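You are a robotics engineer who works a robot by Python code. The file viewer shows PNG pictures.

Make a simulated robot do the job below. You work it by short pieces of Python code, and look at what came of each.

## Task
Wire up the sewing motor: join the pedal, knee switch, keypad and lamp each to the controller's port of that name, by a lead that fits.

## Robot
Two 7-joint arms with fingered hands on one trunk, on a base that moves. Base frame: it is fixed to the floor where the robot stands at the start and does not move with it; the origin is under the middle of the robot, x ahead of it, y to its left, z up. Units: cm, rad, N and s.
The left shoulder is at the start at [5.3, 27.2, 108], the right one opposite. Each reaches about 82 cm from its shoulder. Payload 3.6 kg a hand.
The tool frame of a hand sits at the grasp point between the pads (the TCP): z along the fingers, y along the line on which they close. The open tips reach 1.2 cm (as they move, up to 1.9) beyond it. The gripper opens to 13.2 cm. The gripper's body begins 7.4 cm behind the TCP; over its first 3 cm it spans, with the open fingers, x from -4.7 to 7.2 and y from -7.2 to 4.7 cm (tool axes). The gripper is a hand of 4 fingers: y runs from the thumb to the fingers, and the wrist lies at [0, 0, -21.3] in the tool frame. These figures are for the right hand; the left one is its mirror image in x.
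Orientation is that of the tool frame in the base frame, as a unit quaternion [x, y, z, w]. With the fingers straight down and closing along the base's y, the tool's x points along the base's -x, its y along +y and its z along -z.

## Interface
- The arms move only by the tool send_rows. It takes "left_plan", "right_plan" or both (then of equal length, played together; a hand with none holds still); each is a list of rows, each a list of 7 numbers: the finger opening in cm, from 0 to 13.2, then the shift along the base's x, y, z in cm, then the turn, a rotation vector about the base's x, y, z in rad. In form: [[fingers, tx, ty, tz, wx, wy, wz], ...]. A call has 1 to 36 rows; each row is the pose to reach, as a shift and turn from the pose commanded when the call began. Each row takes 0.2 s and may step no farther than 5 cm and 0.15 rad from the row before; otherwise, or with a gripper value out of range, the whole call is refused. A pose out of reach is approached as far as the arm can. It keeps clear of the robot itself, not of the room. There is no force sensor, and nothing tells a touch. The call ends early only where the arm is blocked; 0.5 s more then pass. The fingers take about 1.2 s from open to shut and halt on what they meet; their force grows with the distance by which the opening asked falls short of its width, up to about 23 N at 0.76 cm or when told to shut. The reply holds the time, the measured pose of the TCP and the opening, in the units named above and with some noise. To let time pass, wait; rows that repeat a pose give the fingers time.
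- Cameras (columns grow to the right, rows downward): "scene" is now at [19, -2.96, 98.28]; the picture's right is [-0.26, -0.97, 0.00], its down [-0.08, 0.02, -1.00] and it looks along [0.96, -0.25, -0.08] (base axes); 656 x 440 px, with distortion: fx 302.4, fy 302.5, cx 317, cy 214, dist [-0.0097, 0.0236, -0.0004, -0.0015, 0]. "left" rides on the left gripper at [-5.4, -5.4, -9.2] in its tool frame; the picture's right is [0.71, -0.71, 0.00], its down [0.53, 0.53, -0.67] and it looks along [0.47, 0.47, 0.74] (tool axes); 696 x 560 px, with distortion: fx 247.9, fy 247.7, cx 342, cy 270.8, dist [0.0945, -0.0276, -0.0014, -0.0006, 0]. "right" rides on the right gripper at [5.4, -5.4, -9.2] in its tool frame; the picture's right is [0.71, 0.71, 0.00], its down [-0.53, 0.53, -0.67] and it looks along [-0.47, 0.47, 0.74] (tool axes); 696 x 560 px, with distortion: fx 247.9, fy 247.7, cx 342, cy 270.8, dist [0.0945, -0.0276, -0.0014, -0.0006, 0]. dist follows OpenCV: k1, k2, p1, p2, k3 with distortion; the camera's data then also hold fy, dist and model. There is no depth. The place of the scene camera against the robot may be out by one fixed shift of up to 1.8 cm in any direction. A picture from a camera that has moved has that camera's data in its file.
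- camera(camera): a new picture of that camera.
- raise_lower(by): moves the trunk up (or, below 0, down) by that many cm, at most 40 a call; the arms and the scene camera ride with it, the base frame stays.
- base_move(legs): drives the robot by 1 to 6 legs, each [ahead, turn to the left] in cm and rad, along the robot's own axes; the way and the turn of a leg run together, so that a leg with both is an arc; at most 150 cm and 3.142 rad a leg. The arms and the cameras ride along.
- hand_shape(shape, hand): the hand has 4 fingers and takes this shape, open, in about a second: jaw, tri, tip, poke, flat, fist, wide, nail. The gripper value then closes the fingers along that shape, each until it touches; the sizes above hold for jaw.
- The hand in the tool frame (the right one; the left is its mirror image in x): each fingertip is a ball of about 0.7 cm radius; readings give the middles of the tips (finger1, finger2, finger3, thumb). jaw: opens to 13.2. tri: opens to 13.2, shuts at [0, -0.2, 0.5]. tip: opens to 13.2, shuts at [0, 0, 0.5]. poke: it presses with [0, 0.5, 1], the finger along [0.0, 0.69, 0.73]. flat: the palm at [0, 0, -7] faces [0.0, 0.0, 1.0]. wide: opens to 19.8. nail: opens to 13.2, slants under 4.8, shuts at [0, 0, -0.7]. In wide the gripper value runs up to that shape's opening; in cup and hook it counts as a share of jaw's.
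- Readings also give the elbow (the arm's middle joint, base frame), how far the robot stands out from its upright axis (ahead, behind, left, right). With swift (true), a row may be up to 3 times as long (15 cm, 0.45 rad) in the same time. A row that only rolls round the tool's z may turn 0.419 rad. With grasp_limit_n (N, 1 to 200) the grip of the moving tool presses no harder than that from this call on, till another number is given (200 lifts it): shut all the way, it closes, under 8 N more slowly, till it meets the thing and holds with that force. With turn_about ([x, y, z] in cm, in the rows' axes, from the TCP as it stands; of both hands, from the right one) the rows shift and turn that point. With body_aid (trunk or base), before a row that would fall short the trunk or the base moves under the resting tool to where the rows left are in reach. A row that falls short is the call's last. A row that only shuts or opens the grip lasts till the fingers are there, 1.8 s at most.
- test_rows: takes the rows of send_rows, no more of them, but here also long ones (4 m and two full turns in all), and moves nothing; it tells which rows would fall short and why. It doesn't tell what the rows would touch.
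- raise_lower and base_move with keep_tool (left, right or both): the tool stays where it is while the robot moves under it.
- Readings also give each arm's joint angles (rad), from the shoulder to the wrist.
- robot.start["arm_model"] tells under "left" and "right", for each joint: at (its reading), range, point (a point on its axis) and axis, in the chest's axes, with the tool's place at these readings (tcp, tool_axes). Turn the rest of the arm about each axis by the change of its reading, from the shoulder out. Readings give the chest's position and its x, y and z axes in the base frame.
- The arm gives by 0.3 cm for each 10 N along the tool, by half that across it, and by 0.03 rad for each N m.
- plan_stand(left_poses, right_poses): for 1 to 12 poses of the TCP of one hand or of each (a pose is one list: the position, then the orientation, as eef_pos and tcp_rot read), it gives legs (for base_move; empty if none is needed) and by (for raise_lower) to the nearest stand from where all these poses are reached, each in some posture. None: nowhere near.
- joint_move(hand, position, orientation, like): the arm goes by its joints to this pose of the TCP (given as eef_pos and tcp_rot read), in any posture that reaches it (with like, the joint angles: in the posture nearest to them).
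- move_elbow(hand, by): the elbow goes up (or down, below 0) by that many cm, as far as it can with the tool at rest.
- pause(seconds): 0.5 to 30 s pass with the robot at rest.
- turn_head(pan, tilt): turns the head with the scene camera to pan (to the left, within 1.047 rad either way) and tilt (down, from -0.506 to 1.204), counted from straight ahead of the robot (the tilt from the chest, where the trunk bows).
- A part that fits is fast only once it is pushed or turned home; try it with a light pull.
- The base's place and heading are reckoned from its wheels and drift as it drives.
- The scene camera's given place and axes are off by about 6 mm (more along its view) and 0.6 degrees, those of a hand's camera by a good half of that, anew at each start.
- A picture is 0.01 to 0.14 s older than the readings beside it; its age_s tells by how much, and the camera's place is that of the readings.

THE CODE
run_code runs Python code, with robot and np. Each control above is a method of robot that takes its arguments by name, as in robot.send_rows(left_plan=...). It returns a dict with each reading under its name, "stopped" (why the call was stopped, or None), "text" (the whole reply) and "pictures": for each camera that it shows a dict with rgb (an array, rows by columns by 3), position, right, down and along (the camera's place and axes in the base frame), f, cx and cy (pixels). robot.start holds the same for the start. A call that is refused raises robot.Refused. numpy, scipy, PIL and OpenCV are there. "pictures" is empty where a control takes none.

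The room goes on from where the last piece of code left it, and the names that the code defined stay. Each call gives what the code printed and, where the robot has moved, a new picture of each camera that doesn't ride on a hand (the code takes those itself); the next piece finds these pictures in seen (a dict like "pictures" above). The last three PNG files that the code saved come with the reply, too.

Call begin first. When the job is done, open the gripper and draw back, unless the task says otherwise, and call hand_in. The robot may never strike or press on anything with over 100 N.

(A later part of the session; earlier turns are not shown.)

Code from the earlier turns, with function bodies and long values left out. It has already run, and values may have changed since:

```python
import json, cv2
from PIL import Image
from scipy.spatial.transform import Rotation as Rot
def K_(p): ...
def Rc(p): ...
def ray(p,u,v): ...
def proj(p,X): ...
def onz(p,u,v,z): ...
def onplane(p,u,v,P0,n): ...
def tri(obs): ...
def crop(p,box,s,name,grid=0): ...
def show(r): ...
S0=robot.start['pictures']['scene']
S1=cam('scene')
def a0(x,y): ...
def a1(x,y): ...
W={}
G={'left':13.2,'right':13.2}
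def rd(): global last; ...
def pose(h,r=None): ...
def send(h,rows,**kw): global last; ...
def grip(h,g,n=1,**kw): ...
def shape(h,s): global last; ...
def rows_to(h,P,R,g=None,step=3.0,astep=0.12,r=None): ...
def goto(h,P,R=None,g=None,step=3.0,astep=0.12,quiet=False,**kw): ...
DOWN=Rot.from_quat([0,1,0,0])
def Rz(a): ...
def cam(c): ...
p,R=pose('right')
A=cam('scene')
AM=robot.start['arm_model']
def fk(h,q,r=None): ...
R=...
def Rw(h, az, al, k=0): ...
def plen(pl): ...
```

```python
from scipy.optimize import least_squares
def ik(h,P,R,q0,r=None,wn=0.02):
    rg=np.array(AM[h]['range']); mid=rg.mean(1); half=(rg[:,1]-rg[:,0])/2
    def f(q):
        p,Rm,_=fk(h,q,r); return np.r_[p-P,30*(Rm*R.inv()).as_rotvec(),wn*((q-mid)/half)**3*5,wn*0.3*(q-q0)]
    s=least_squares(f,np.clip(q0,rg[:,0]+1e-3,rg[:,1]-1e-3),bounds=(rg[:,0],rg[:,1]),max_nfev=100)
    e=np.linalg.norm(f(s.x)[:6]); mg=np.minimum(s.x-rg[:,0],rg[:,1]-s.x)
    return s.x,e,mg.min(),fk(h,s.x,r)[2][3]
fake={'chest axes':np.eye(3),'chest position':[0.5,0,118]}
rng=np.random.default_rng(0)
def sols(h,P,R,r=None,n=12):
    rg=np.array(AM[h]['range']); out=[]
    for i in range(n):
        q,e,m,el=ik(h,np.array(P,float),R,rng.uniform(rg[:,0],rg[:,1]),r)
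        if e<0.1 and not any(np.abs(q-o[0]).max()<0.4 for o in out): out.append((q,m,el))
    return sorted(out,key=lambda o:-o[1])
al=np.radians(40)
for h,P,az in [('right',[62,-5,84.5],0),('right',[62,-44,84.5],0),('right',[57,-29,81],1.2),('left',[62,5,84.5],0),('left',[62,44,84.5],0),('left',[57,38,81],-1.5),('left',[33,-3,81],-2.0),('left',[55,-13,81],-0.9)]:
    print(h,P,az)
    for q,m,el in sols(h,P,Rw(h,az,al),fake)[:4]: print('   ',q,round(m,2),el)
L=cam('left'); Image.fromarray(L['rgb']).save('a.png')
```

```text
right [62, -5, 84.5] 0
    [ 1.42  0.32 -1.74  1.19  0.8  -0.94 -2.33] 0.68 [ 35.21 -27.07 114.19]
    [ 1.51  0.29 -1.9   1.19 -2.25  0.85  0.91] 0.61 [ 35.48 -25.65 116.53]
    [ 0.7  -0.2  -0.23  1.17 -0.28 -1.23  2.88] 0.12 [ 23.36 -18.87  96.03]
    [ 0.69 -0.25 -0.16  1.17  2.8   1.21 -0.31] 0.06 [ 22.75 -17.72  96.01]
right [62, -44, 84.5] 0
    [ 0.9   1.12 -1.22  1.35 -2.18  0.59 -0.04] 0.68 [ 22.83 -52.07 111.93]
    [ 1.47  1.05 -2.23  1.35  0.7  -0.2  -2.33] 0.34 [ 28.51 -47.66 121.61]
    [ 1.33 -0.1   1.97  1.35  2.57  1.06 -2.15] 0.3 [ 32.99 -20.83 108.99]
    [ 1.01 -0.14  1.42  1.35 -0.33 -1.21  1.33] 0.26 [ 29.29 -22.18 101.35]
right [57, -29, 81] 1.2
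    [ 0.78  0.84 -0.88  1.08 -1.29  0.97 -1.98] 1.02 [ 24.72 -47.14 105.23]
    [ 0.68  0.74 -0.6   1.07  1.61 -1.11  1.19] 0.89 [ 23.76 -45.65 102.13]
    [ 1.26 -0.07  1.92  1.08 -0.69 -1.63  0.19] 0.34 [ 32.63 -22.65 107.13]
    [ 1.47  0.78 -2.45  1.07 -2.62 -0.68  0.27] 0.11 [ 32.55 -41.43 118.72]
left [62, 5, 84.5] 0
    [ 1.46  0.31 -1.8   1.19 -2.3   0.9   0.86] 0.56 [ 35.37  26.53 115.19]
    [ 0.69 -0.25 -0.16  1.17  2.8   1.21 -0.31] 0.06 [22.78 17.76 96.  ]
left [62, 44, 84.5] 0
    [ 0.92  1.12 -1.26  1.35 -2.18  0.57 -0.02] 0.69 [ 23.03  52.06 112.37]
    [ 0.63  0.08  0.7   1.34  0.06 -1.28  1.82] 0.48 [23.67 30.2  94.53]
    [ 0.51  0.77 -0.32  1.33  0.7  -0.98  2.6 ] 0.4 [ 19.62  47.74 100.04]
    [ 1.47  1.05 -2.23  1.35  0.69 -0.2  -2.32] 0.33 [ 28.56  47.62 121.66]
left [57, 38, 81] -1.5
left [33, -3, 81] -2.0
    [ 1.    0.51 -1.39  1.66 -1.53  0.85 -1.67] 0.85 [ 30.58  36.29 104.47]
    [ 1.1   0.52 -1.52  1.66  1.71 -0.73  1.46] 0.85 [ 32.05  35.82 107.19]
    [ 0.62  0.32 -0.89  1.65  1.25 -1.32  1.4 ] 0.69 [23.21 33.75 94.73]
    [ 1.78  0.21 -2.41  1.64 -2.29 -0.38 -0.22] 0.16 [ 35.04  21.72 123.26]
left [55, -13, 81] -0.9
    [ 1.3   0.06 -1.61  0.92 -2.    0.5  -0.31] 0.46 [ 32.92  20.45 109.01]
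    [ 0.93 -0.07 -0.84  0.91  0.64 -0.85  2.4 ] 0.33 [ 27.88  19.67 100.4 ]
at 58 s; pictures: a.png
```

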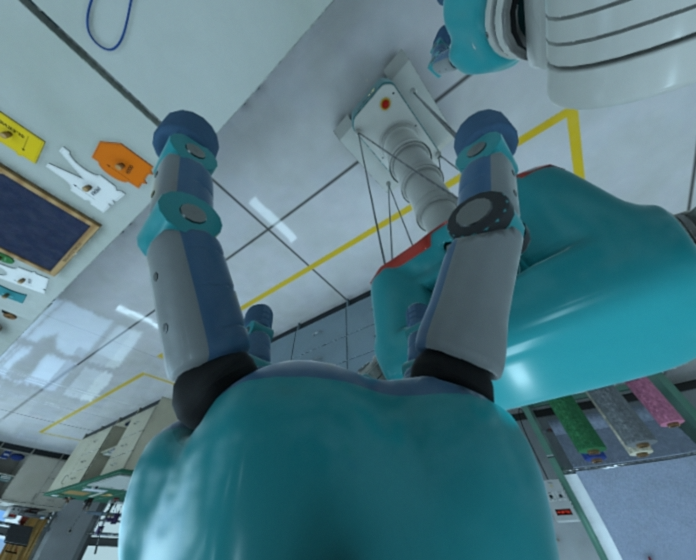

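```python
rd()
def jmove(h,P,R,like=None):
    global last
    kw={} if like is None else {'like':[float(x) for x in like]}
    last=robot.joint_move(hand=h,position=[float(x) for x in P],orientation=[float(x) for x in R.as_quat()],**kw)
    print(h,last['stopped'],last[h+'_eef_pos'],last[h+'_joint angles'],last[h+'_elbow'])
    return last
qn=np.array([0.8,0.9,-1.2,1.6,-2.1,0.8,-0.1])
for h,sg in (('right',-1),('left',1)):
    P=np.array([42,sg*32,112.]); R=Rw(h,0,al)
    q,e,m,el=ik(h,P,R,qn); print(q,e,m,el)
    try: jmove(h,P,R,q)
    except robot.Refused as ex: print('refused',ex)
print(last['text'])
```

```text
[ 0.53  1.33 -0.72  2.43 -2.5   1.3   0.45] 0.0009146181876919667 0.08206741577184751 [ 13.84 -57.05 129.3 ]
right None [42.06, -32.05, 111.95] [0.532, 1.344, -0.721, 2.435, -2.484, 1.292, 0.456] [13.65, -57.36, 129.68]
[ 0.52  1.33 -0.72  2.43 -2.49  1.29  0.45] 0.0009131890193894599 0.08227643782484861 [ 13.77  57.01 129.29]
left None [42.03, 32.04, 112.0] [0.525, 1.335, -0.719, 2.429, -2.494, 1.295, 0.459] [13.79, 56.84, 129.64]
time: 69.6
left_eef_pos: [42.03, 32.04, 112.0]
left_tcp_rot: [-0.361, 0.868, -0.131, 0.316]
left_finger_gap: 13.19
left_shape: jaw
left_fingertips: [[-7.29, 0.02, 0.47], [0.07, 7.3, 0.5], [7.33, 0.02, 0.52], [-0.01, -7.34, 0.5]]
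left_joint angles: [0.525, 1.335, -0.719, 2.429, -2.494, 1.295, 0.459]
left_elbow: [13.79, 56.84, 129.64]
right_eef_pos: [42.03, -32.04, 111.94]
right_tcp_rot: [0.869, -0.36, 0.313, -0.131]
right_finger_gap: 2.67
right_shape: jaw
right_fingertips: [[1.98, 0.02, 0.51], [0.0, 1.93, 0.49], [-1.95, -0.03, 0.48], [0.03, -2.0, 0.56]]
right_joint angles: [0.531, 1.34, -0.724, 2.431, -2.489, 1.288, 0.456]
right_elbow: [13.36, -57.26, 129.73]
trunk travel left (down, up): [-62.5, 5.1]
robot x, y, heading: [0.1, -0.02, -0.005]
stands out: [47.5, 25.6, 63.6, 63.6]
chest position: [0.05, -0.04, 134.94]
chest axes: [[1.0, -0.0001, -0.0013], [0.0001, 1.0, 0.0], [0.0013, 0.0, 1.0]]
head pan, tilt: [-0.55, -0.051]
at 70 s; pictures: scene
```

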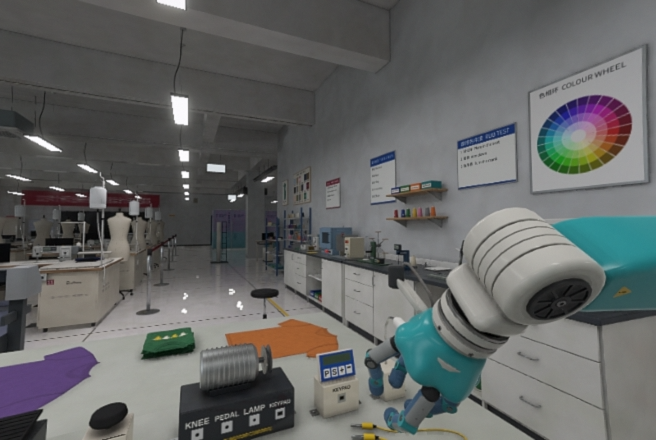

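```python
L=cam('left'); Rr=cam('right')
crop(L,(0,0,696,560),2,'a.png',50); crop(Rr,(0,0,696,560),2,'b.png',50)
print(L['position'],L['along'],L['right'],L['down'])
```

```text
[ 42.12  32.   123.93] [-0.04 -0.   -1.  ] [ 0. -1.  0.] [-1.   -0.    0.04]
at 70 s; pictures: a.png, b.png
```

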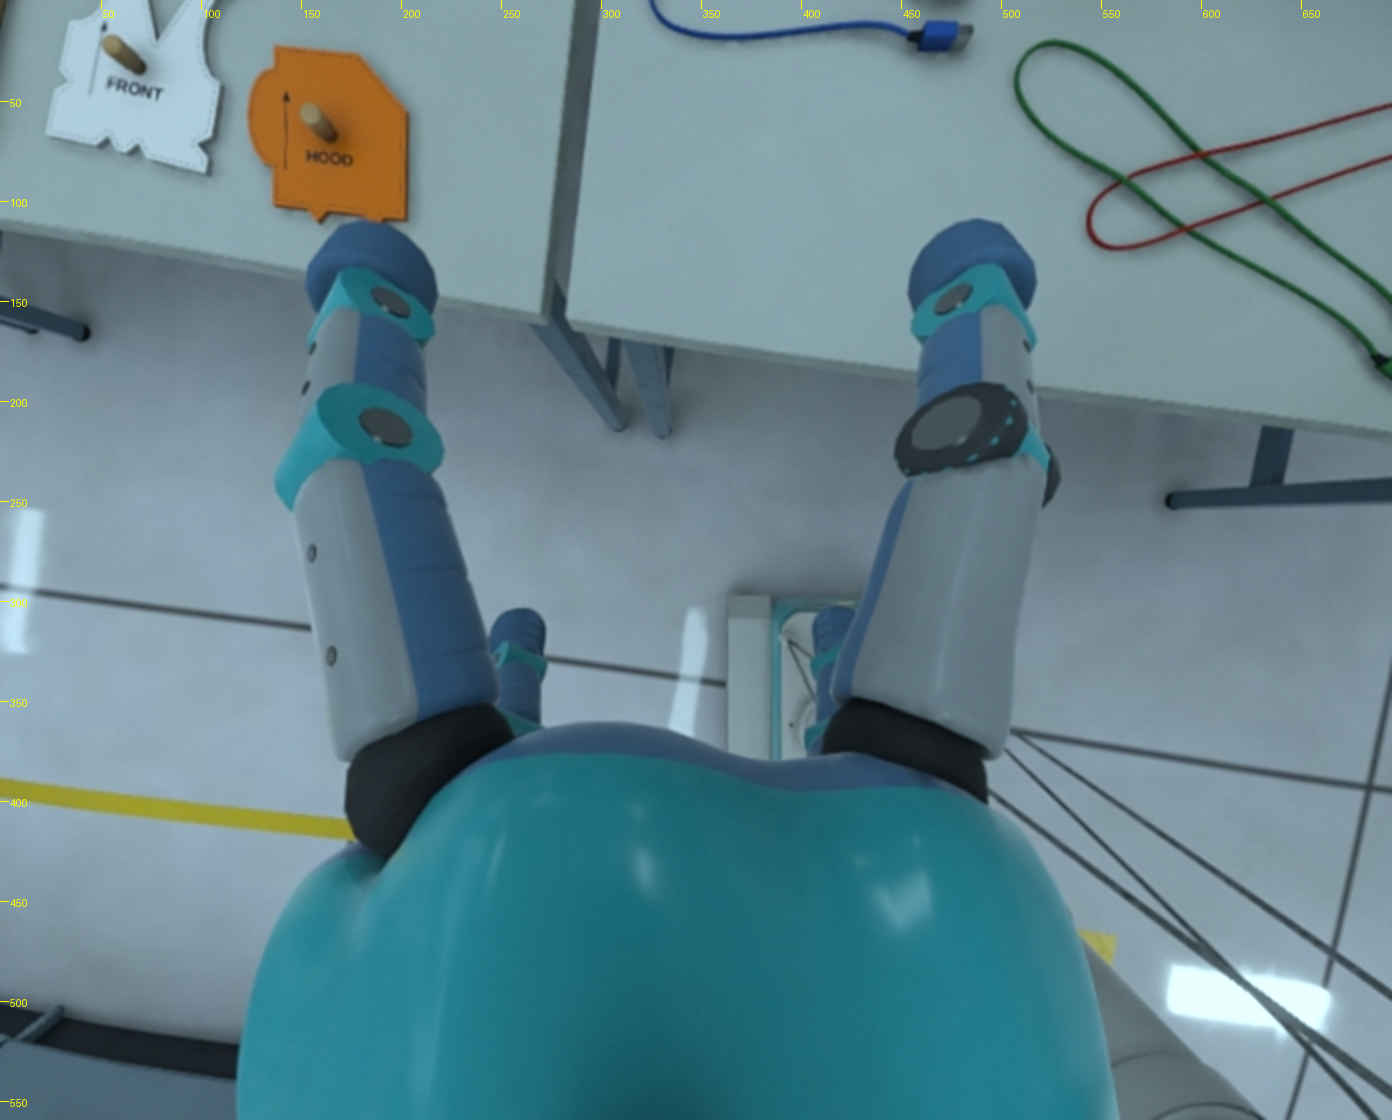

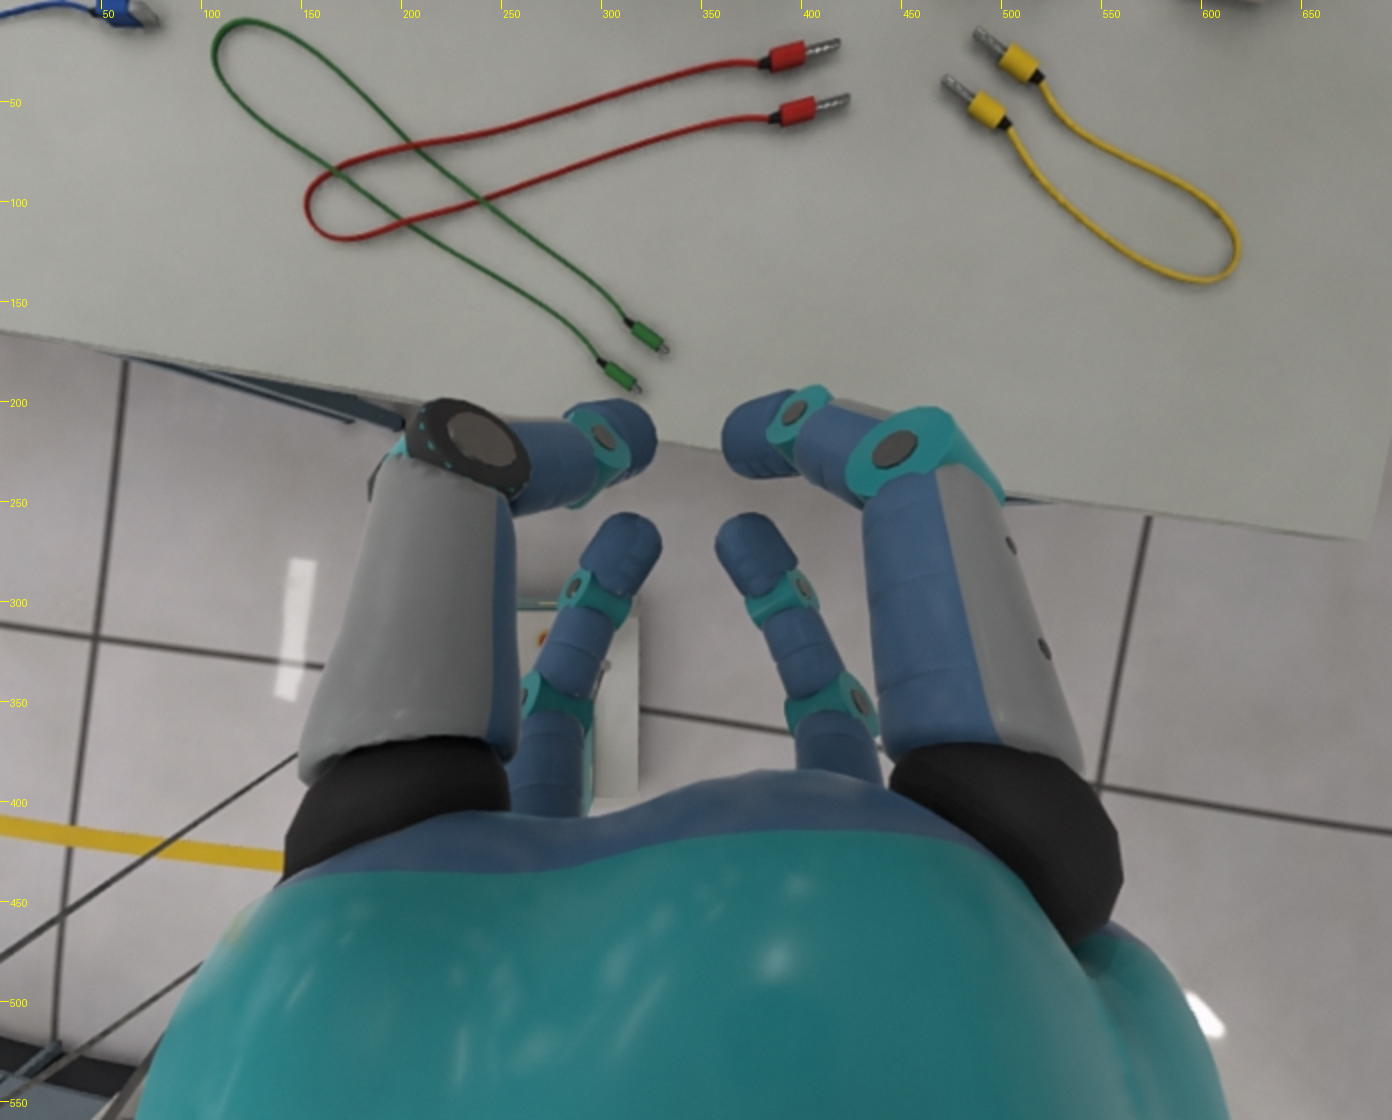

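```python
robot.turn_head(pan=0,tilt=0.75)
last=robot.base_move(legs=[[0,-0.642],[31.0,0],[0,0.499]]); print(last['text'])
```

```text
time: 76.6
left_eef_pos: [70.66, 6.71, 112.03]
left_tcp_rot: [-0.301, 0.89, -0.153, 0.306]
left_finger_gap: 13.19
left_shape: jaw
left_fingertips: [[-7.29, 0.02, 0.47], [0.07, 7.3, 0.5], [7.33, 0.02, 0.52], [-0.01, -7.34, 0.5]]
left_joint angles: [0.524, 1.335, -0.717, 2.431, -2.496, 1.295, 0.459]
left_elbow: [46.16, 35.44, 129.51]
right_eef_pos: [61.77, -56.6, 111.96]
right_tcp_rot: [0.841, -0.419, 0.324, -0.109]
right_finger_gap: 2.67
right_shape: jaw
right_fingertips: [[1.98, 0.02, 0.51], [0.0, 1.93, 0.49], [-1.95, -0.03, 0.48], [0.03, -2.0, 0.56]]
right_joint angles: [0.529, 1.339, -0.724, 2.433, -2.491, 1.292, 0.457]
right_elbow: [30.34, -77.57, 129.39]
trunk travel left (down, up): [-62.6, 4.9]
robot x, y, heading: [24.55, -19.23, -0.143]
stands out: [47.4, 25.6, 63.6, 63.6]
chest position: [24.77, -19.07, 134.96]
chest axes: [[0.9901, -0.1404, -0.0007], [0.1404, 0.9901, 0.0], [0.0007, -0.0001, 1.0]]
head pan, tilt: [0.0, 0.749]
at 77 s; pictures: scene
```

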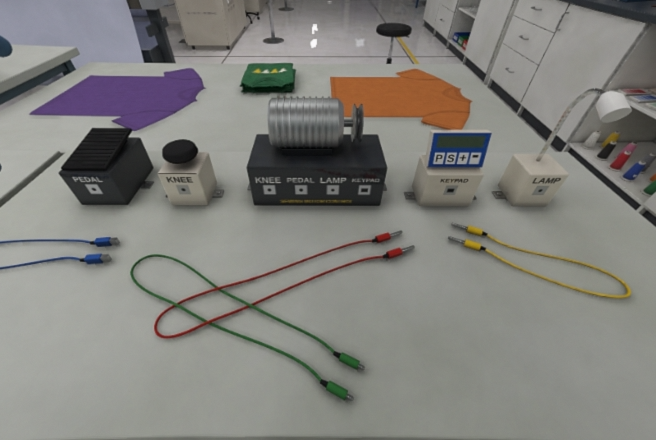

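```python
AZ=-0.148; TR=Rz(AZ)
def Wp(s,t,z): return TR.apply([s,t,z])
def Tp(P): return TR.inv().apply(P)
def RT(h,azd,ald,kd=0): return Rw(h,AZ+np.radians(azd),np.radians(ald),np.radians(kd))
rd(); grip('left',2.6)
last=robot.raise_lower(by=-14); show(last); print(last['chest position'])
goto('right',Wp(78,-22,97),RT('right',0,60))
goto('right',Wp(84,-22,88),RT('right',0,70))
print(last['right_joint angles'],last['right_elbow'])
Rr=cam('right'); crop(Rr,(150,0,550,300),4,'a.png',20)
```

```text
{'stopped': None, 'time': 81.9, 'left_eef_pos': [70.73, 6.64, 97.94], 'left_tcp_rot': [-0.3, 0.89, -0.153, 0.307], 'left_finger_gap': 2.64, 'right_eef_pos': [61.74, -56.67, 98.21], 'right_tcp_rot': [0.841, -0.419, 0.324, -0.109], 'right_finger_gap': 2.67, 'trunk travel left (down, up)': [-48.6, 18.9], 'robot x, y, heading': [24.55, -19.23, -0.143]}
[25.09, -19.17, 120.92]
right at [ 73.98 -33.07  96.88] err [ 0.08  0.19 -0.12] rot err [0. 0. 0.] gap 2.67
right at [ 79.81 -34.2   87.69] err [-0.03 -0.05 -0.31] rot err [0. 0. 0.] gap 2.67
[1.592, 0.187, -2.285, 1.534, -2.868, 1.323, 1.784] [56.51, -46.5, 119.82]
at 86 s; pictures: scene, a.png
```

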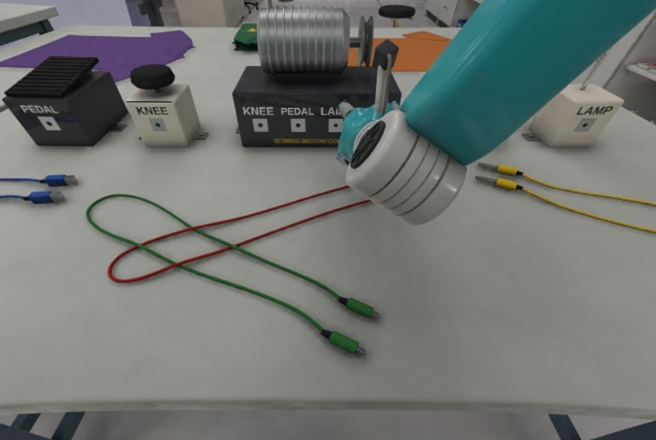

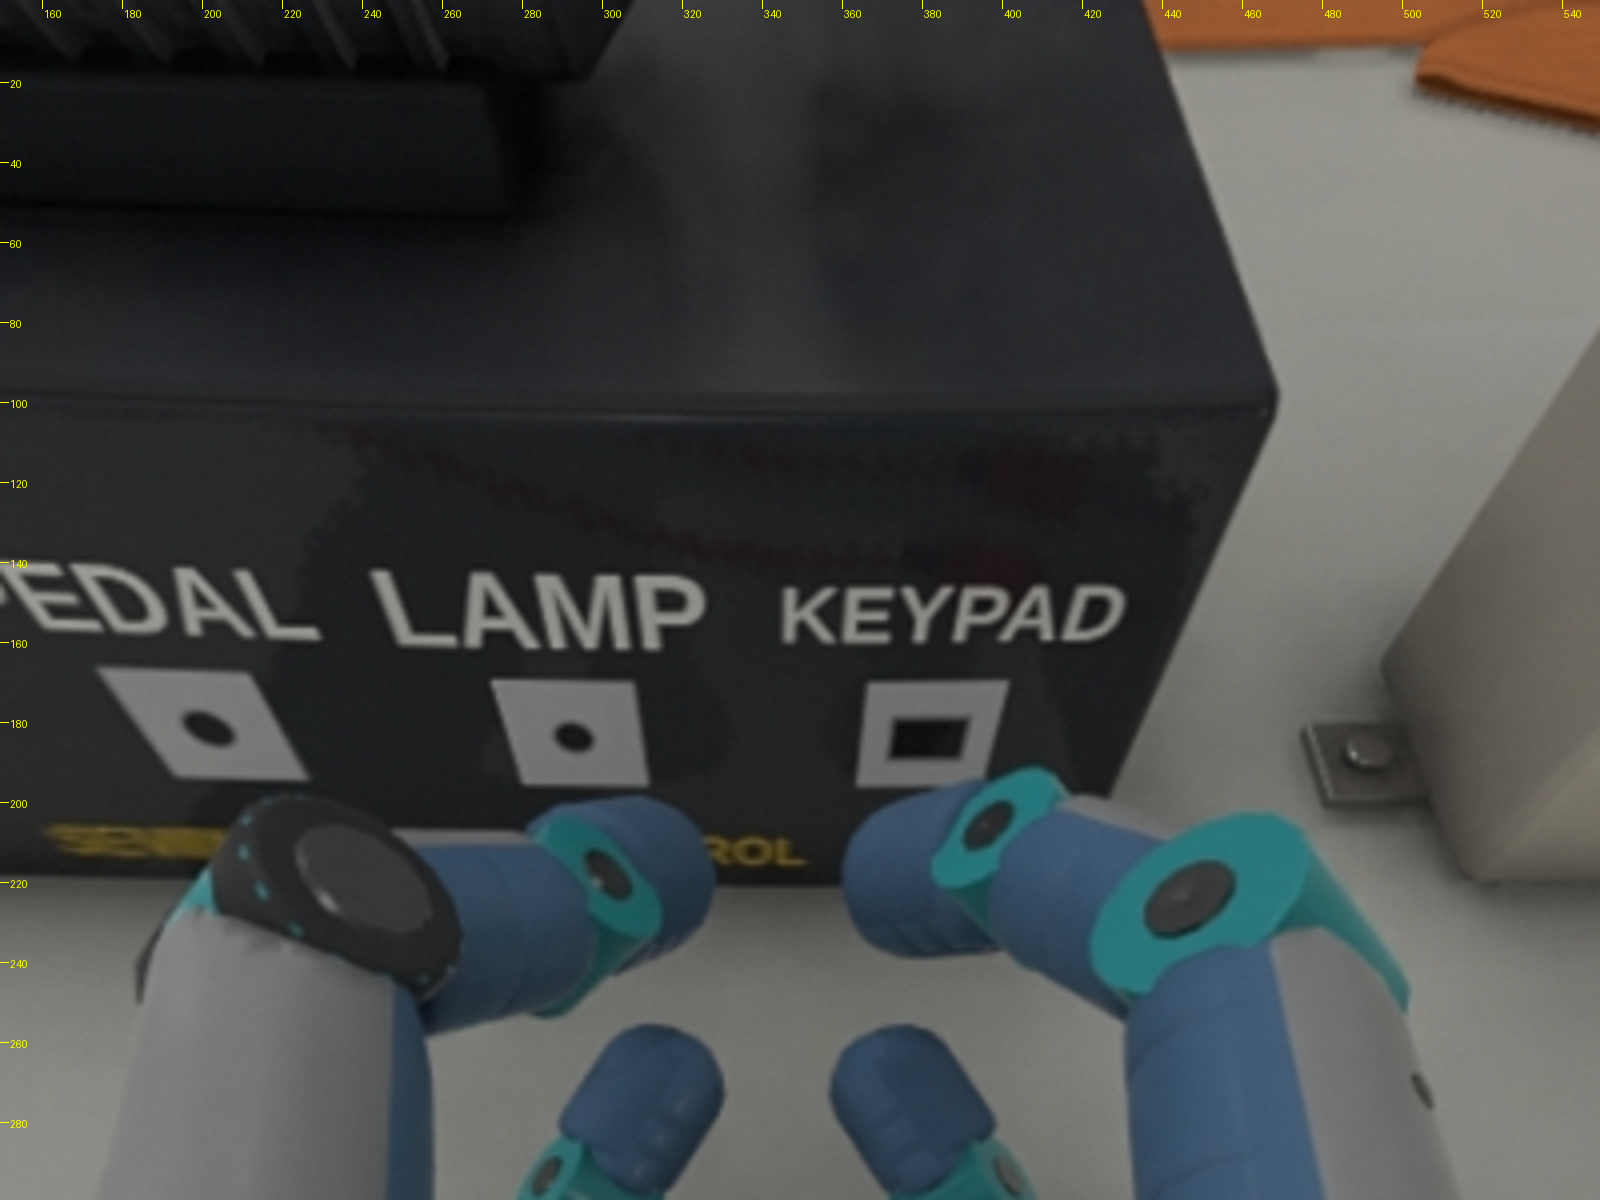

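```python
PORT={k:Tp(W[k]) for k in ('pedal','knee','cK','cP','cL','cKP','keypad','lamp')}
print(PORT)
SV={'right':[Rr],'left':[]}
def snap(h):
    robot.pause(seconds=0.5); p=cam(h); return p
for (s,t,z,az,a,k) in [(84,-12,89,0,70,0),(82,-8,89,20,65,0),(82,-14,90,25,60,25),(83,-18,89,10,60,-25),(78,-15,94,0,65,0),(83,-28,90,25,55,0),(84,-22,90,-15,60,0),(85,-17,91,0,45,0),(83,-33,90,0,65,20),(83,-42,89,0,68,0),(80,-50,89,-10,68,0),(80,-56,88.5,0,68,0)]:
    goto('right',Wp(s,t,z),RT('right',az,a,k),quiet=True)
    SV['right'].append(snap('right'))
    print(Tp(last['right_eef_pos']),last['right_joint angles'])
ims=[cv2.resize(p['rgb'],(464,373)) for p in SV['right'][1:]]
Image.fromarray(np.vstack([np.hstack(ims[i:i+4]) for i in (0,4,8)])).save('a.png')
```

```text
{'pedal': array([92.62, 29.39, 84.32]), 'knee': array([92.75, 11.61, 84.3 ]), 'cK': array([92.69, -5.61, 84.37]), 'cP': array([ 92.45, -11.86,  84.45]), 'cL': array([ 92.52, -18.21,  84.47]), 'cKP': array([ 92.57, -24.53,  84.5 ]), 'keypad': array([ 92.63, -41.79,  84.48]), 'lamp': array([ 92.58, -59.54,  84.5 ])}
[ 83.99 -12.01  89.29] [1.585, -0.037, -2.168, 1.257, -2.712, 1.286, 1.607]
[82.13 -8.32 88.81] [1.71, -0.002, -2.269, 1.405, -2.869, 1.025, 1.709]
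[82.06 -8.97 89.2 ] [1.759, 0.014, -2.295, 1.456, -2.857, 1.004, 1.803]
[ 83.05 -17.95  88.97] [1.829, 0.124, -2.396, 1.616, -2.761, 1.014, 1.424]
[ 77.95 -15.17  93.78] [1.812, 0.117, -2.117, 1.73, -2.569, 1.417, 1.714]
[ 80.44 -21.52  91.79] [1.97, 0.173, -2.496, 1.859, -2.861, 1.054, 2.04]
[ 83.93 -22.06  89.95] [1.803, 0.087, -2.3, 1.485, -2.32, 1.194, 1.765]
[ 85.14 -16.92  91.34] [1.881, 0.171, -2.239, 1.443, -2.192, 0.801, 1.407]
[ 83.24 -31.39  90.2 ] [1.838, 0.309, -2.55, 1.826, -2.866, 1.154, 2.375]
[ 83.36 -31.95  90.08] [1.838, 0.305, -2.564, 1.827, -2.857, 1.166, 2.353]
[ 82.84 -33.37  89.99] [1.824, 0.333, -2.566, 1.848, -2.859, 1.19, 2.323]
[ 82.74 -34.1   90.07] [1.829, 0.356, -2.56, 1.866, -2.852, 1.201, 2.297]
at 105 s; pictures: scene, a.png
```

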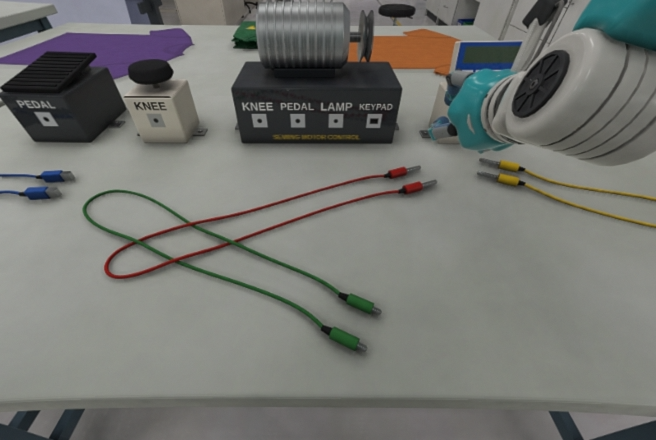

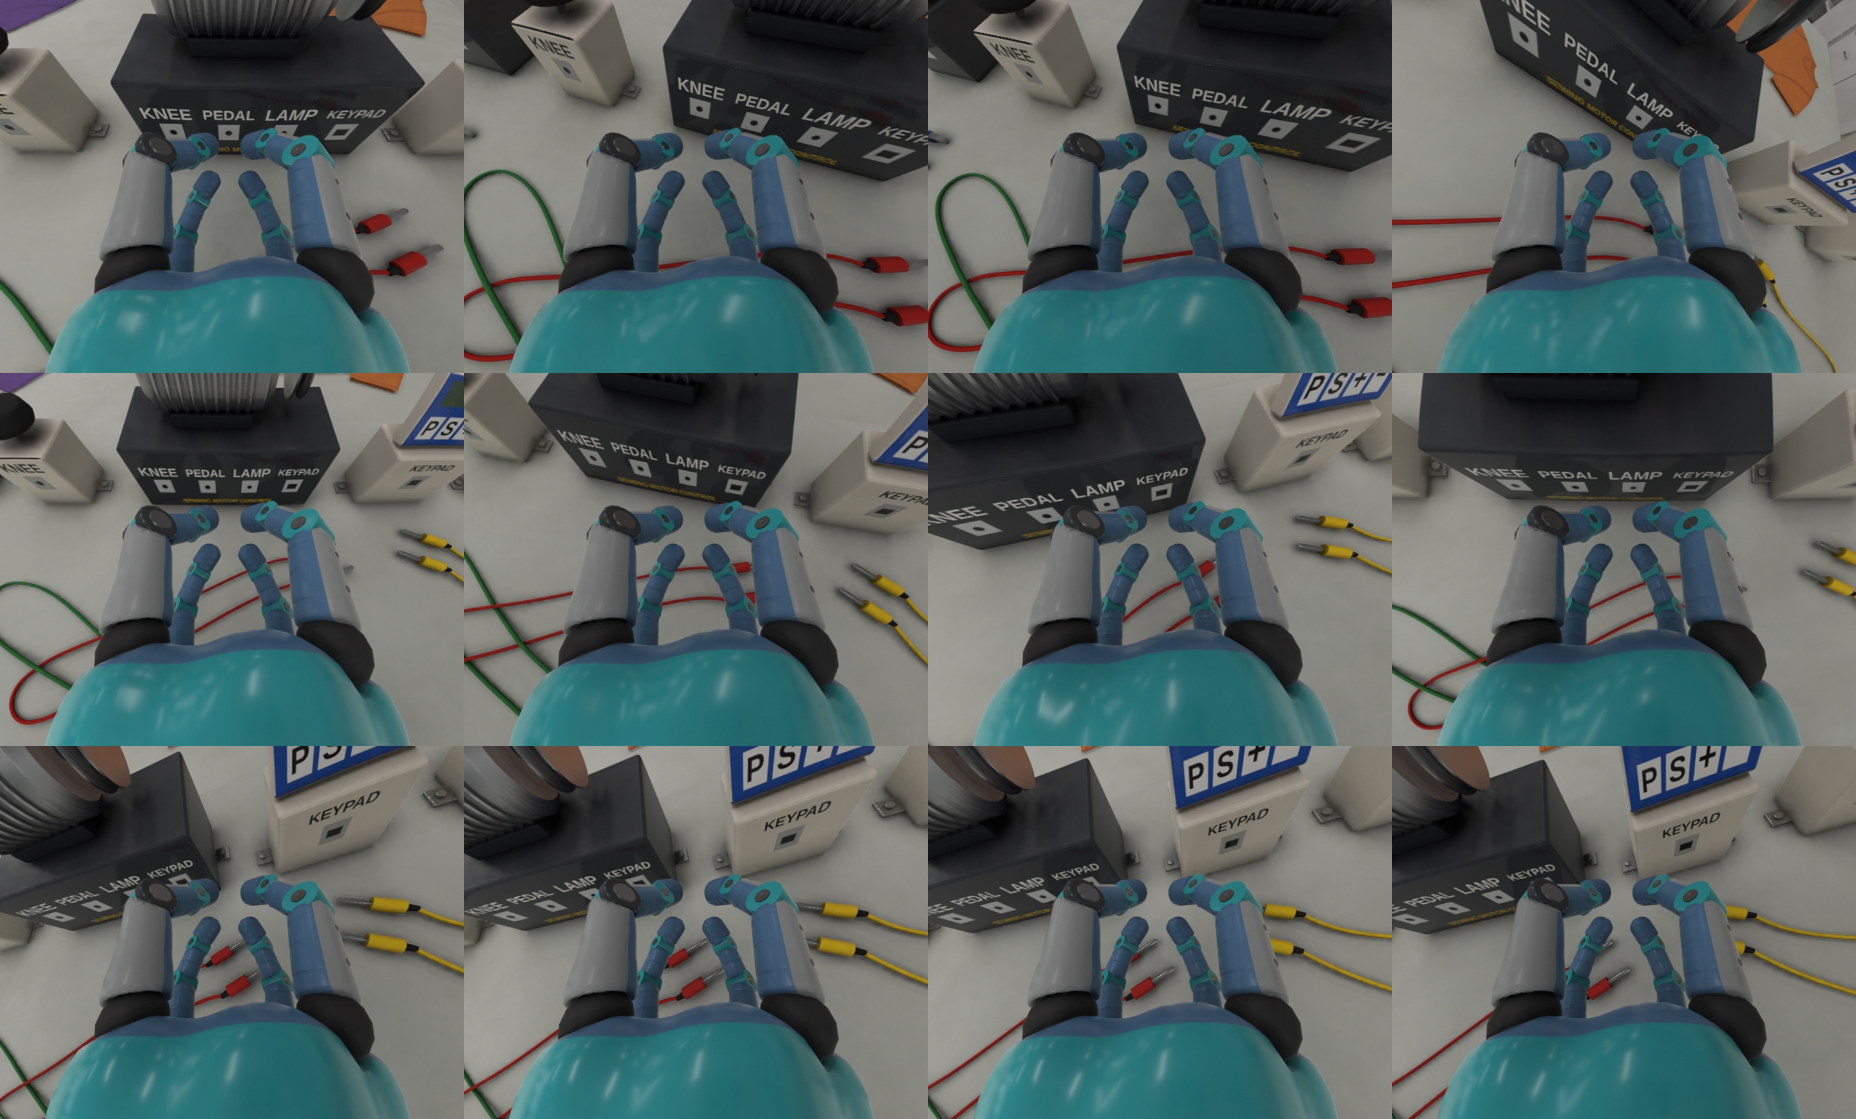

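```python
print(last['text'][:1500])
from scipy import ndimage as ndi
CAL={'left':np.zeros(6),'right':np.zeros(6),'scene':np.zeros(6)}
def corr(p,c):
    q=dict(p); R0=Rc(p); R1=R0@Rot.from_rotvec(c[3:]).as_matrix()
    q['position']=np.array(p['position'])+R0@c[:3]; q['right'],q['down'],q['along']=R1.T; return q
def rect(p,O,ex,ey,hw,hh,ppc=40):
    # rectified patch about O; ex to the right, ey down
    xs=(np.arange(int(2*hw*ppc))+.5)/ppc-hw; ys=(np.arange(int(2*hh*ppc))+.5)/ppc-hh
    Xg,Yg=np.meshgrid(xs,ys); P=np.array(O)+Xg[...,None]*np.array(ex)+Yg[...,None]*np.array(ey)
    uv=proj(p,P.reshape(-1,3)).reshape(*Xg.shape,2).astype(np.float32)
    return cv2.remap(p['rgb'],uv[...,0],uv[...,1],cv2.INTER_CUBIC),Xg,Yg
E1=TR.apply([1,0,0]);E2=TR.apply([0,1,0]);E3=np.array([0,0,1.])
def det_port(p,X,hw=2.4):
    Y=(X-p['position'])@Rc(p)
    if Y[2]<3 or abs(Y[0]/Y[2])>1.25 or abs(Y[1]/Y[2])>1.0: return None,None
    im,Xg,Yg=rect(p,X,-E2,-E3,hw,hw,30)
    g=cv2.GaussianBlur(im.astype(np.float32).mean(2),(0,0),1.0)
    rr=np.hypot(Xg,Yg)
    s=cv2.GaussianBlur(g,(0,0),5)-cv2.GaussianBlur(g,(0,0),18)
    gs=cv2.morphologyEx(g,cv2.MORPH_CLOSE,np.ones((45,45)))-g
    gs=cv2.GaussianBlur(gs,(0,0),4); gs[rr>1.3]=0
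    iy,ix=np.unravel_index(gs.argmax(),gs.shape)
    dx=np.maximum(abs(Xg-Xg[iy,ix]),abs(Yg-Yg[iy,ix]))
    hi=np.median(g[(dx>0.7)&(dx<0.95)]); lo=g[dx<0.2].min()
    lab,n=ndi.label(g<(hi+lo)/2); m=lab==lab[iy,ix]
    A=m.sum()/900
    if lab[iy,ix]==0 or A>1.8 or A<0.12 or hi-lo<25: return None,im
    cx,cy=Xg[m].mean(),Yg[m].mean()
    md=ndi.binary_dilation(m,iterations=8)&~ndi.binary_dilation(m,iterations=4)
    col=im[md].astype(float); 
    if np.abs(col[:,2]-col[:,0]).max()>28 or g[md].std()>9: return None,im
    im=im.copy(); cv2.drawMarker(im,(int((cx+hw)*30),int((cy+hw)*30)),(255,0,0),cv2.MARKER_CROSS,8,1)
    return dict(uv=proj(p,X-E2*cx-E3*cy),A=A,w=np.sqrt(12*Xg[m].var()),h=np.sqrt(12*Yg[m].var()),off=(cx,cy)),im
def gather(pics,c):
    obs=[];tiles=[]
    for i,p in enumerate(pics):
        for k in PORT:
            d,im=det_port(corr(p,c),Wp(*PORT[k]))
            if d: obs.append((i,k,d)); cv2.putText(im,f'{i}{k}',(2,12),0,0.4,(255,255,0)); tiles.append(im)
    return obs,tiles
def sheet(tiles,n,name):
    tiles=list(tiles)
    while len(tiles)%n: tiles.append(np.zeros_like(tiles[0]))
    Image.fromarray(np.vstack([np.hstack(tiles[i:i+n]) for i in range(0,len(tiles),n)])).save(name)
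obs,tiles=gather(SV['right'],CAL['right']); sheet(tiles,10,'a.png')
for i,k,d in obs: print(i,k,np.round(d['off'],2),round(2*np.sqrt(d['A']/np.pi),3),round(d['w'],2),round(d['h'],2))
```

```text
time: 104.1
left_eef_pos: [70.87, 6.64, 98.08]
left_tcp_rot: [-0.3, 0.89, -0.153, 0.307]
left_finger_gap: 2.64
left_shape: jaw
left_fingertips: [[-1.88, 0.02, 0.52], [0.07, 1.93, 0.51], [1.92, -0.01, 0.51], [0.02, -1.88, 0.48]]
left_joint angles: [0.38, 1.204, -0.476, 2.442, -2.484, 1.421, 0.311]
left_elbow: [45.29, 34.4, 110.15]
right_eef_pos: [76.81, -45.93, 90.07]
right_tcp_rot: [0.697, -0.49, 0.483, -0.204]
right_finger_gap: 2.67
right_shape: jaw
right_fingertips: [[1.98, 0.02, 0.51], [0.0, 1.93, 0.49], [-1.95, -0.03, 0.48], [0.03, -2.0, 0.56]]
right_joint angles: [1.829, 0.356, -2.56, 1.866, -2.852, 1.201, 2.297]
right_elbow: [56.0, -49.78, 127.63]
right hand out of reach, approached as far as the arm can: row 1 (row 1: joint 3, 5 at its end (1 is at the shoulder); short by 2.2 cm and 0.035 rad)
right joints allow a turn about the tool's z of: [0.698, -5.236]
trunk travel left (down, up): [-48.2, 19.4]
robot x, y, heading: [24.55, -19.23, -0.143]
stands out: [57.7, 25.7, 63.3, 34.3]
chest position: [25.2, -19.17, 120.15]
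chest axes: [[0.99, -0.1403, -0.0147], [0.1404, 0.9901, -0.0003], [0.0146, -0.0018, 0.9999]]
head pan, tilt: [0.0, 0.749]
0 cK [-0.52 -0.09] 0.788 0.69 0.67
0 cP [ 0.04 -0.21] 0.777 0.68 0.67
0 cL [ 0.21 -0.1 ] 0.674 0.59 0.58
0 cKP [0.47 0.  ] 1.257 1.33 0.93
0 keypad [1.26 0.08] 1.286 1.35 0.96
1 knee [-1.23 -0.2 ] 0.755 0.66 0.65
1 cK [-0.24 -0.08] 0.762 0.67 0.65
1 cP [ 0.18 -0.21] 0.763 0.67 0.65
1 cL [ 0.5  -0.23] 0.415 0.5 0.3
1 cKP [0.77 0.06] 1.282 1.36 0.94
2 knee [-1.16  0.01] 0.754 0.65 0.66
2 cK [-0.19  0.13] 0.762 0.67 0.64
2 cP [0.22 0.01] 0.775 0.68 0.67
2 cL [0.5  0.14] 0.685 0.6 0.58
2 cKP [0.85 0.28] 1.293 1.36 0.96
3 knee [-0.83 -0.4 ] 0.735 0.64 0.64
3 cK [-0.13 -0.32] 0.763 0.67 0.65
3 cP [ 0.15 -0.47] 0.76 0.67 0.65
3 cL [ 0.29 -0.34] 0.663 0.58 0.57
3 cKP [ 0.5  -0.23] 1.257 1.33 0.93
4 cK [-0.53 -0.17] 0.784 0.69 0.67
4 cP [-0.15 -0.3 ] 0.759 0.67 0.65
4 cL [-0.03 -0.18] 0.672 0.59 0.57
4 keypad [0.69 0.07] 1.237 1.29 0.92
5 knee [-1.06 -0.14] 0.755 0.66 0.65
5 cK [-0.34 -0.05] 0.733 0.65 0.63
5 cP [ 0.02 -0.19] 0.721 0.64 0.6
5 cL [ 0.17 -0.06] 0.627 0.56 0.53
5 cKP [0.39 0.05] 1.22 1.3 0.89
5 keypad [0.99 0.19] 1.232 1.32 0.89
6 cK [-0.55 -0.08] 0.773 0.67 0.67
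6 cP [-0.04 -0.24] 0.742 0.65 0.63
6 cL [ 0.09 -0.1 ] 0.655 0.58 0.56
6 cKP [0.31 0.03] 1.259 1.34 0.92
6 keypad [0.99 0.17] 1.274 1.35 0.93
7 cK [-0.59  0.02] 0.786 0.69 0.67
7 cP [ 0.02 -0.21] 0.765 0.67 0.65
7 cL [ 0.21 -0.07] 0.681 0.6 0.58
7 cKP [0.5  0.05] 1.235 1.33 0.9
7 keypad [1.34 0.16] 1.265 1.34 0.93
8 cK [-0.35  0.18] 0.768 0.68 0.66
8 cP [ 0.2  -0.26] 0.736 0.65 0.63
8 cL [ 0.33 -0.06] 0.629 0.57 0.52
8 cKP [0.57 0.1 ] 1.269 1.34 0.93
9 cK [-0.72 -0.01] 0.767 0.67 0.66
9 cP [-0.01 -0.17] 0.741 0.65 0.64
9 keypad [0.87 0.27] 1.253 1.35 0.91
10 cK [-0.43 -0.13] 0.754 0.65 0.65
10 cP [ 0.22 -0.29] 0.722 0.62 0.63
10 cKP [ 0.44 -0.15] 1.011 1.27 0.73
10 keypad [0.92 0.12] 1.253 1.35 0.9
11 cK [-0.85 -0.1 ] 0.775 0.67 0.67
11 cP [-0.12 -0.25] 0.763 0.66 0.66
11 cL [-0.04 -0.11] 0.655 0.58 0.56
11 keypad [0.83 0.14] 1.22 1.31 0.89
12 cK [-0.77 -0.12] 0.789 0.68 0.69
12 cP [-0.06 -0.27] 0.75 0.65 0.65
12 cL [-0.02 -0.13] 0.646 0.56 0.56
12 keypad [0.81 0.15] 1.242 1.34 0.9
at 105 s; pictures: a.png
```

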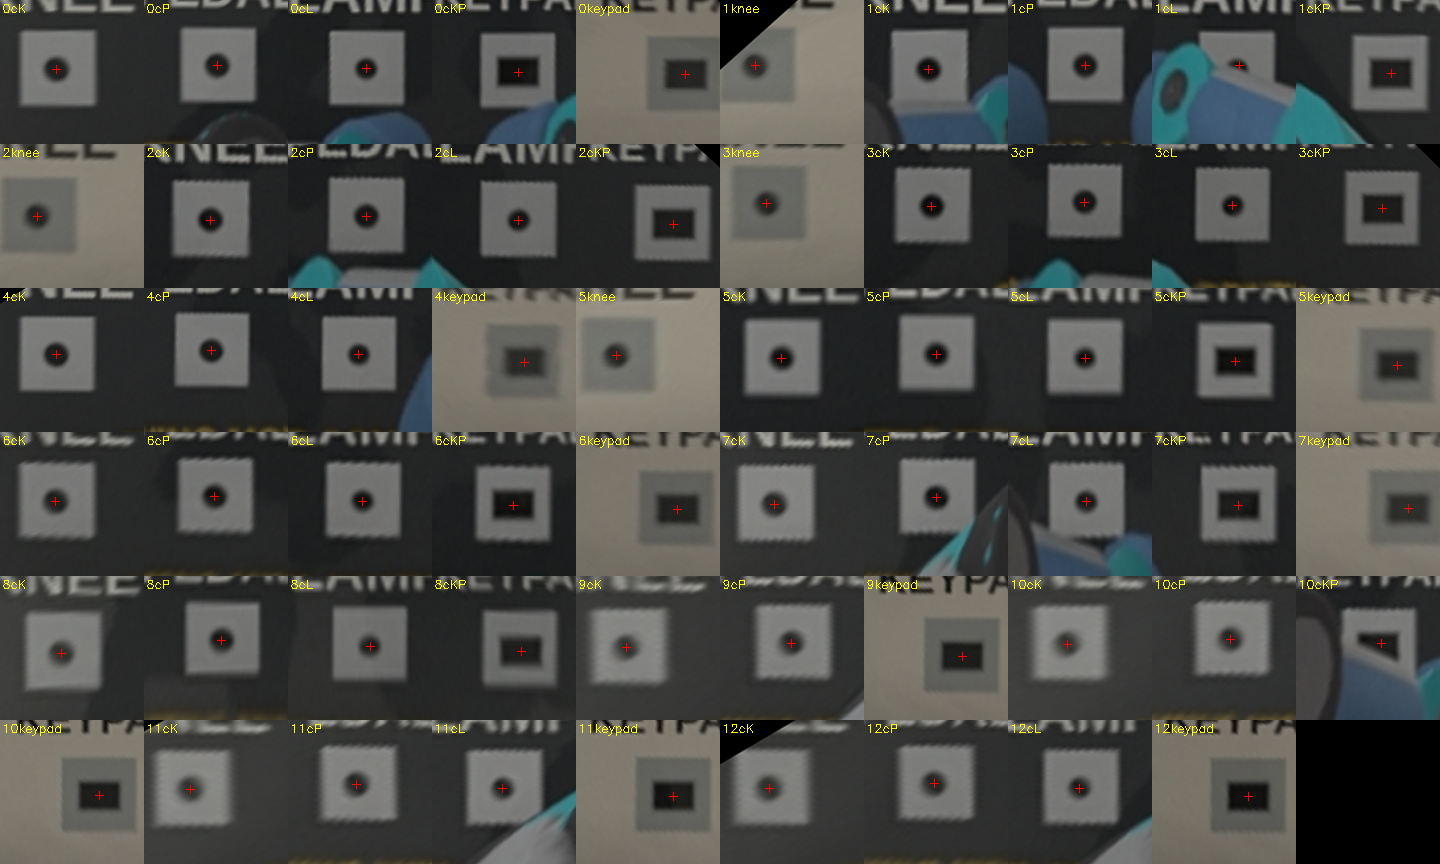

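```python
def send(h,rows,**kw):
    global last
    rows=[[float(x) for x in w] for w in rows]
    last=robot.send_rows(**{h+'_plan':rows},**kw); G[h]=rows[-1][0]
    if last['stopped']: print('STOPPED',last['stopped'])
    for ln in last['text'].split('\n'):
        if ('reach' in ln or 'short' in ln or 'block' in ln or 'touch' in ln): print('!!',ln)
    return last
OBS={'right':[(i,k,d) for i,k,d in obs if (i,k) not in((1,'cL'),(10,'cKP'))]}
rd()
goto('right',Wp(78,-36,98),RT('right',10,40,0))
print(last['right_joint angles'],last['right_elbow'])
for (s,t,z,az,a,k) in [(80,-44,92,0,50,0),(82,-54,89,0,50,0),(80,-58,89,-20,50,0),(80,-52,90,-25,50,20),(82,-40,89,20,48,-20),(83,-30,89,30,45,0),(76,-40,98,20,40,0)]:
    goto('right',Wp(s,t,z),RT('right',az,a,k),quiet=True)
    SV['right'].append(snap('right'))
    print(Tp(last['right_eef_pos']),last['right_joint angles'])
goto('right',Wp(72,-52,100),RT('right',20,35,0))
for (s,t,z,az,a,k) in [(80,18,92,0,50,0),(83,26,89,0,50,0),(82,26,89,20,50,0),(83,20,89,-20,50,20),(83,10,89,0,50,-20),(84,2,89,-25,50,0),(84,-8,89,0,50,0),(82,-14,89,-25,55,-20),(84,-18,89,0,48,20),(80,-10,93,10,50,0),(84,-24,90,-20,48,0)]:
    goto('left',Wp(s,t,z),RT('left',az,a,k),quiet=True)
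    SV['left'].append(snap('left'))
    print(Tp(last['left_eef_pos']),last['left_joint angles'])
ims=[cv2.resize(p['rgb'],(464,373)) for p in SV['right'][13:]+SV['left']]
sheet(ims,4,'a.png')
```

```text
!! right hand out of reach, approached as far as the arm can: row 2 (row 2: joint 3, 5 at its end (1 is at the shoulder); short by 2.0 cm and 0.122 rad)
right at [ 75.96 -46.    91.69] err [ 4.12  1.11 -6.31] rot err [ 0.1  -0.33 -0.31] gap 2.67
[1.904, 0.415, -2.564, 1.944, -2.866, 1.098, 2.215] [55.18, -50.98, 130.8]
!! right hand out of reach, approached as far as the arm can: row 1 (row 1: joint 3, 5 at its end (1 is at the shoulder); short by 1.4 cm and 0.035 rad)
[ 81.6  -35.22  91.83] [1.911, 0.449, -2.56, 1.963, -2.855, 1.082, 2.161]
!! right hand out of reach, approached as far as the arm can: row 1 (row 1: joint 3, 5 at its end (1 is at the shoulder); short by 1.9 cm and 0.017 rad)
[ 81.67 -35.82  91.66] [1.911, 0.461, -2.571, 1.962, -2.861, 1.066, 2.152]
!! right hand out of reach, approached as far as the arm can: row 2 (row 2: joint 3, 5 at its end (1 is at the shoulder); short by 2.2 cm and 0.0 rad)
[ 81.41 -39.47  91.21] [1.869, 0.555, -2.566, 1.97, -2.869, 1.054, 2.087]
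[ 79.9  -51.83  89.94] [1.58, 1.033, -2.206, 1.972, -2.742, 1.131, 1.918]
!! right hand out of reach, approached as far as the arm can: row 3 (row 3: joint 5 at its end (1 is at the shoulder); short by 0.4 cm and 0.07 rad)
[ 80.5  -49.37  90.03] [1.637, 0.972, -2.313, 1.977, -2.859, 1.056, 1.826]
!! right hand out of reach, approached as far as the arm can: row 1 (row 1: joint 5 at its end (1 is at the shoulder); short by 1.4 cm and 0.07 rad)
[ 80.58 -48.62  90.01] [1.607, 0.974, -2.274, 1.974, -2.868, 1.063, 1.784]
[ 75.97 -39.99  97.79] [1.733, 1.271, -2.061, 2.203, -2.52, 0.649, 0.73]
right at [ 63.66 -62.03 100.25] err [0.12 0.02 0.25] rot err [0.   0.   0.01] gap 2.67
[79.99 18.11 91.95] [0.408, 0.993, -0.609, 2.011, -2.786, 1.065, 0.178]
[83.16 26.1  88.96] [0.386, 1.063, -0.592, 1.759, -2.665, 0.78, 0.052]
[81.83 25.76 88.83] [0.744, 1.173, -1.124, 1.854, -2.861, 1.082, 0.791]
!! left hand out of reach, approached as far as the arm can: row 2 (row 2: joint 5 at its end (1 is at the shoulder); short by 0.9 cm and 0.105 rad)
[81.95 25.36 89.02] [0.66, 1.168, -1.011, 1.857, -2.854, 1.011, 0.611]
!! left hand out of reach, approached as far as the arm can: row 5 (row 5: joint 5 at its end (1 is at the shoulder); short by 2.6 cm and 0.052 rad)
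[82.67 15.03 89.09] [0.955, 1.065, -1.353, 1.888, -2.857, 1.033, 1.002]
[84.23  1.91 89.01] [0.997, 0.904, -1.333, 1.763, -2.731, 0.684, 0.337]
[83.98 -7.97 89.16] [1.136, 0.473, -1.407, 1.613, -2.845, 1.29, 0.826]
!! left hand out of reach, approached as far as the arm can: row 4 (row 4: joint 5 at its end (1 is at the shoulder); short by 1.5 cm and 0.087 rad)
[ 82.43 -12.5   88.91] [1.669, 0.367, -2.138, 1.651, -2.859, 0.866, 1.712]
[ 83.91 -18.01  89.09] [1.773, 0.026, -2.169, 1.283, -2.238, 0.906, 1.042]
[ 80.09 -10.08  92.75] [1.822, 0.251, -2.096, 1.684, -2.316, 1.192, 1.585]
[ 83.89 -23.87  90.07] [1.742, 0.044, -2.105, 1.239, -2.391, 0.691, 1.173]
at 138 s; pictures: scene, a.png
```

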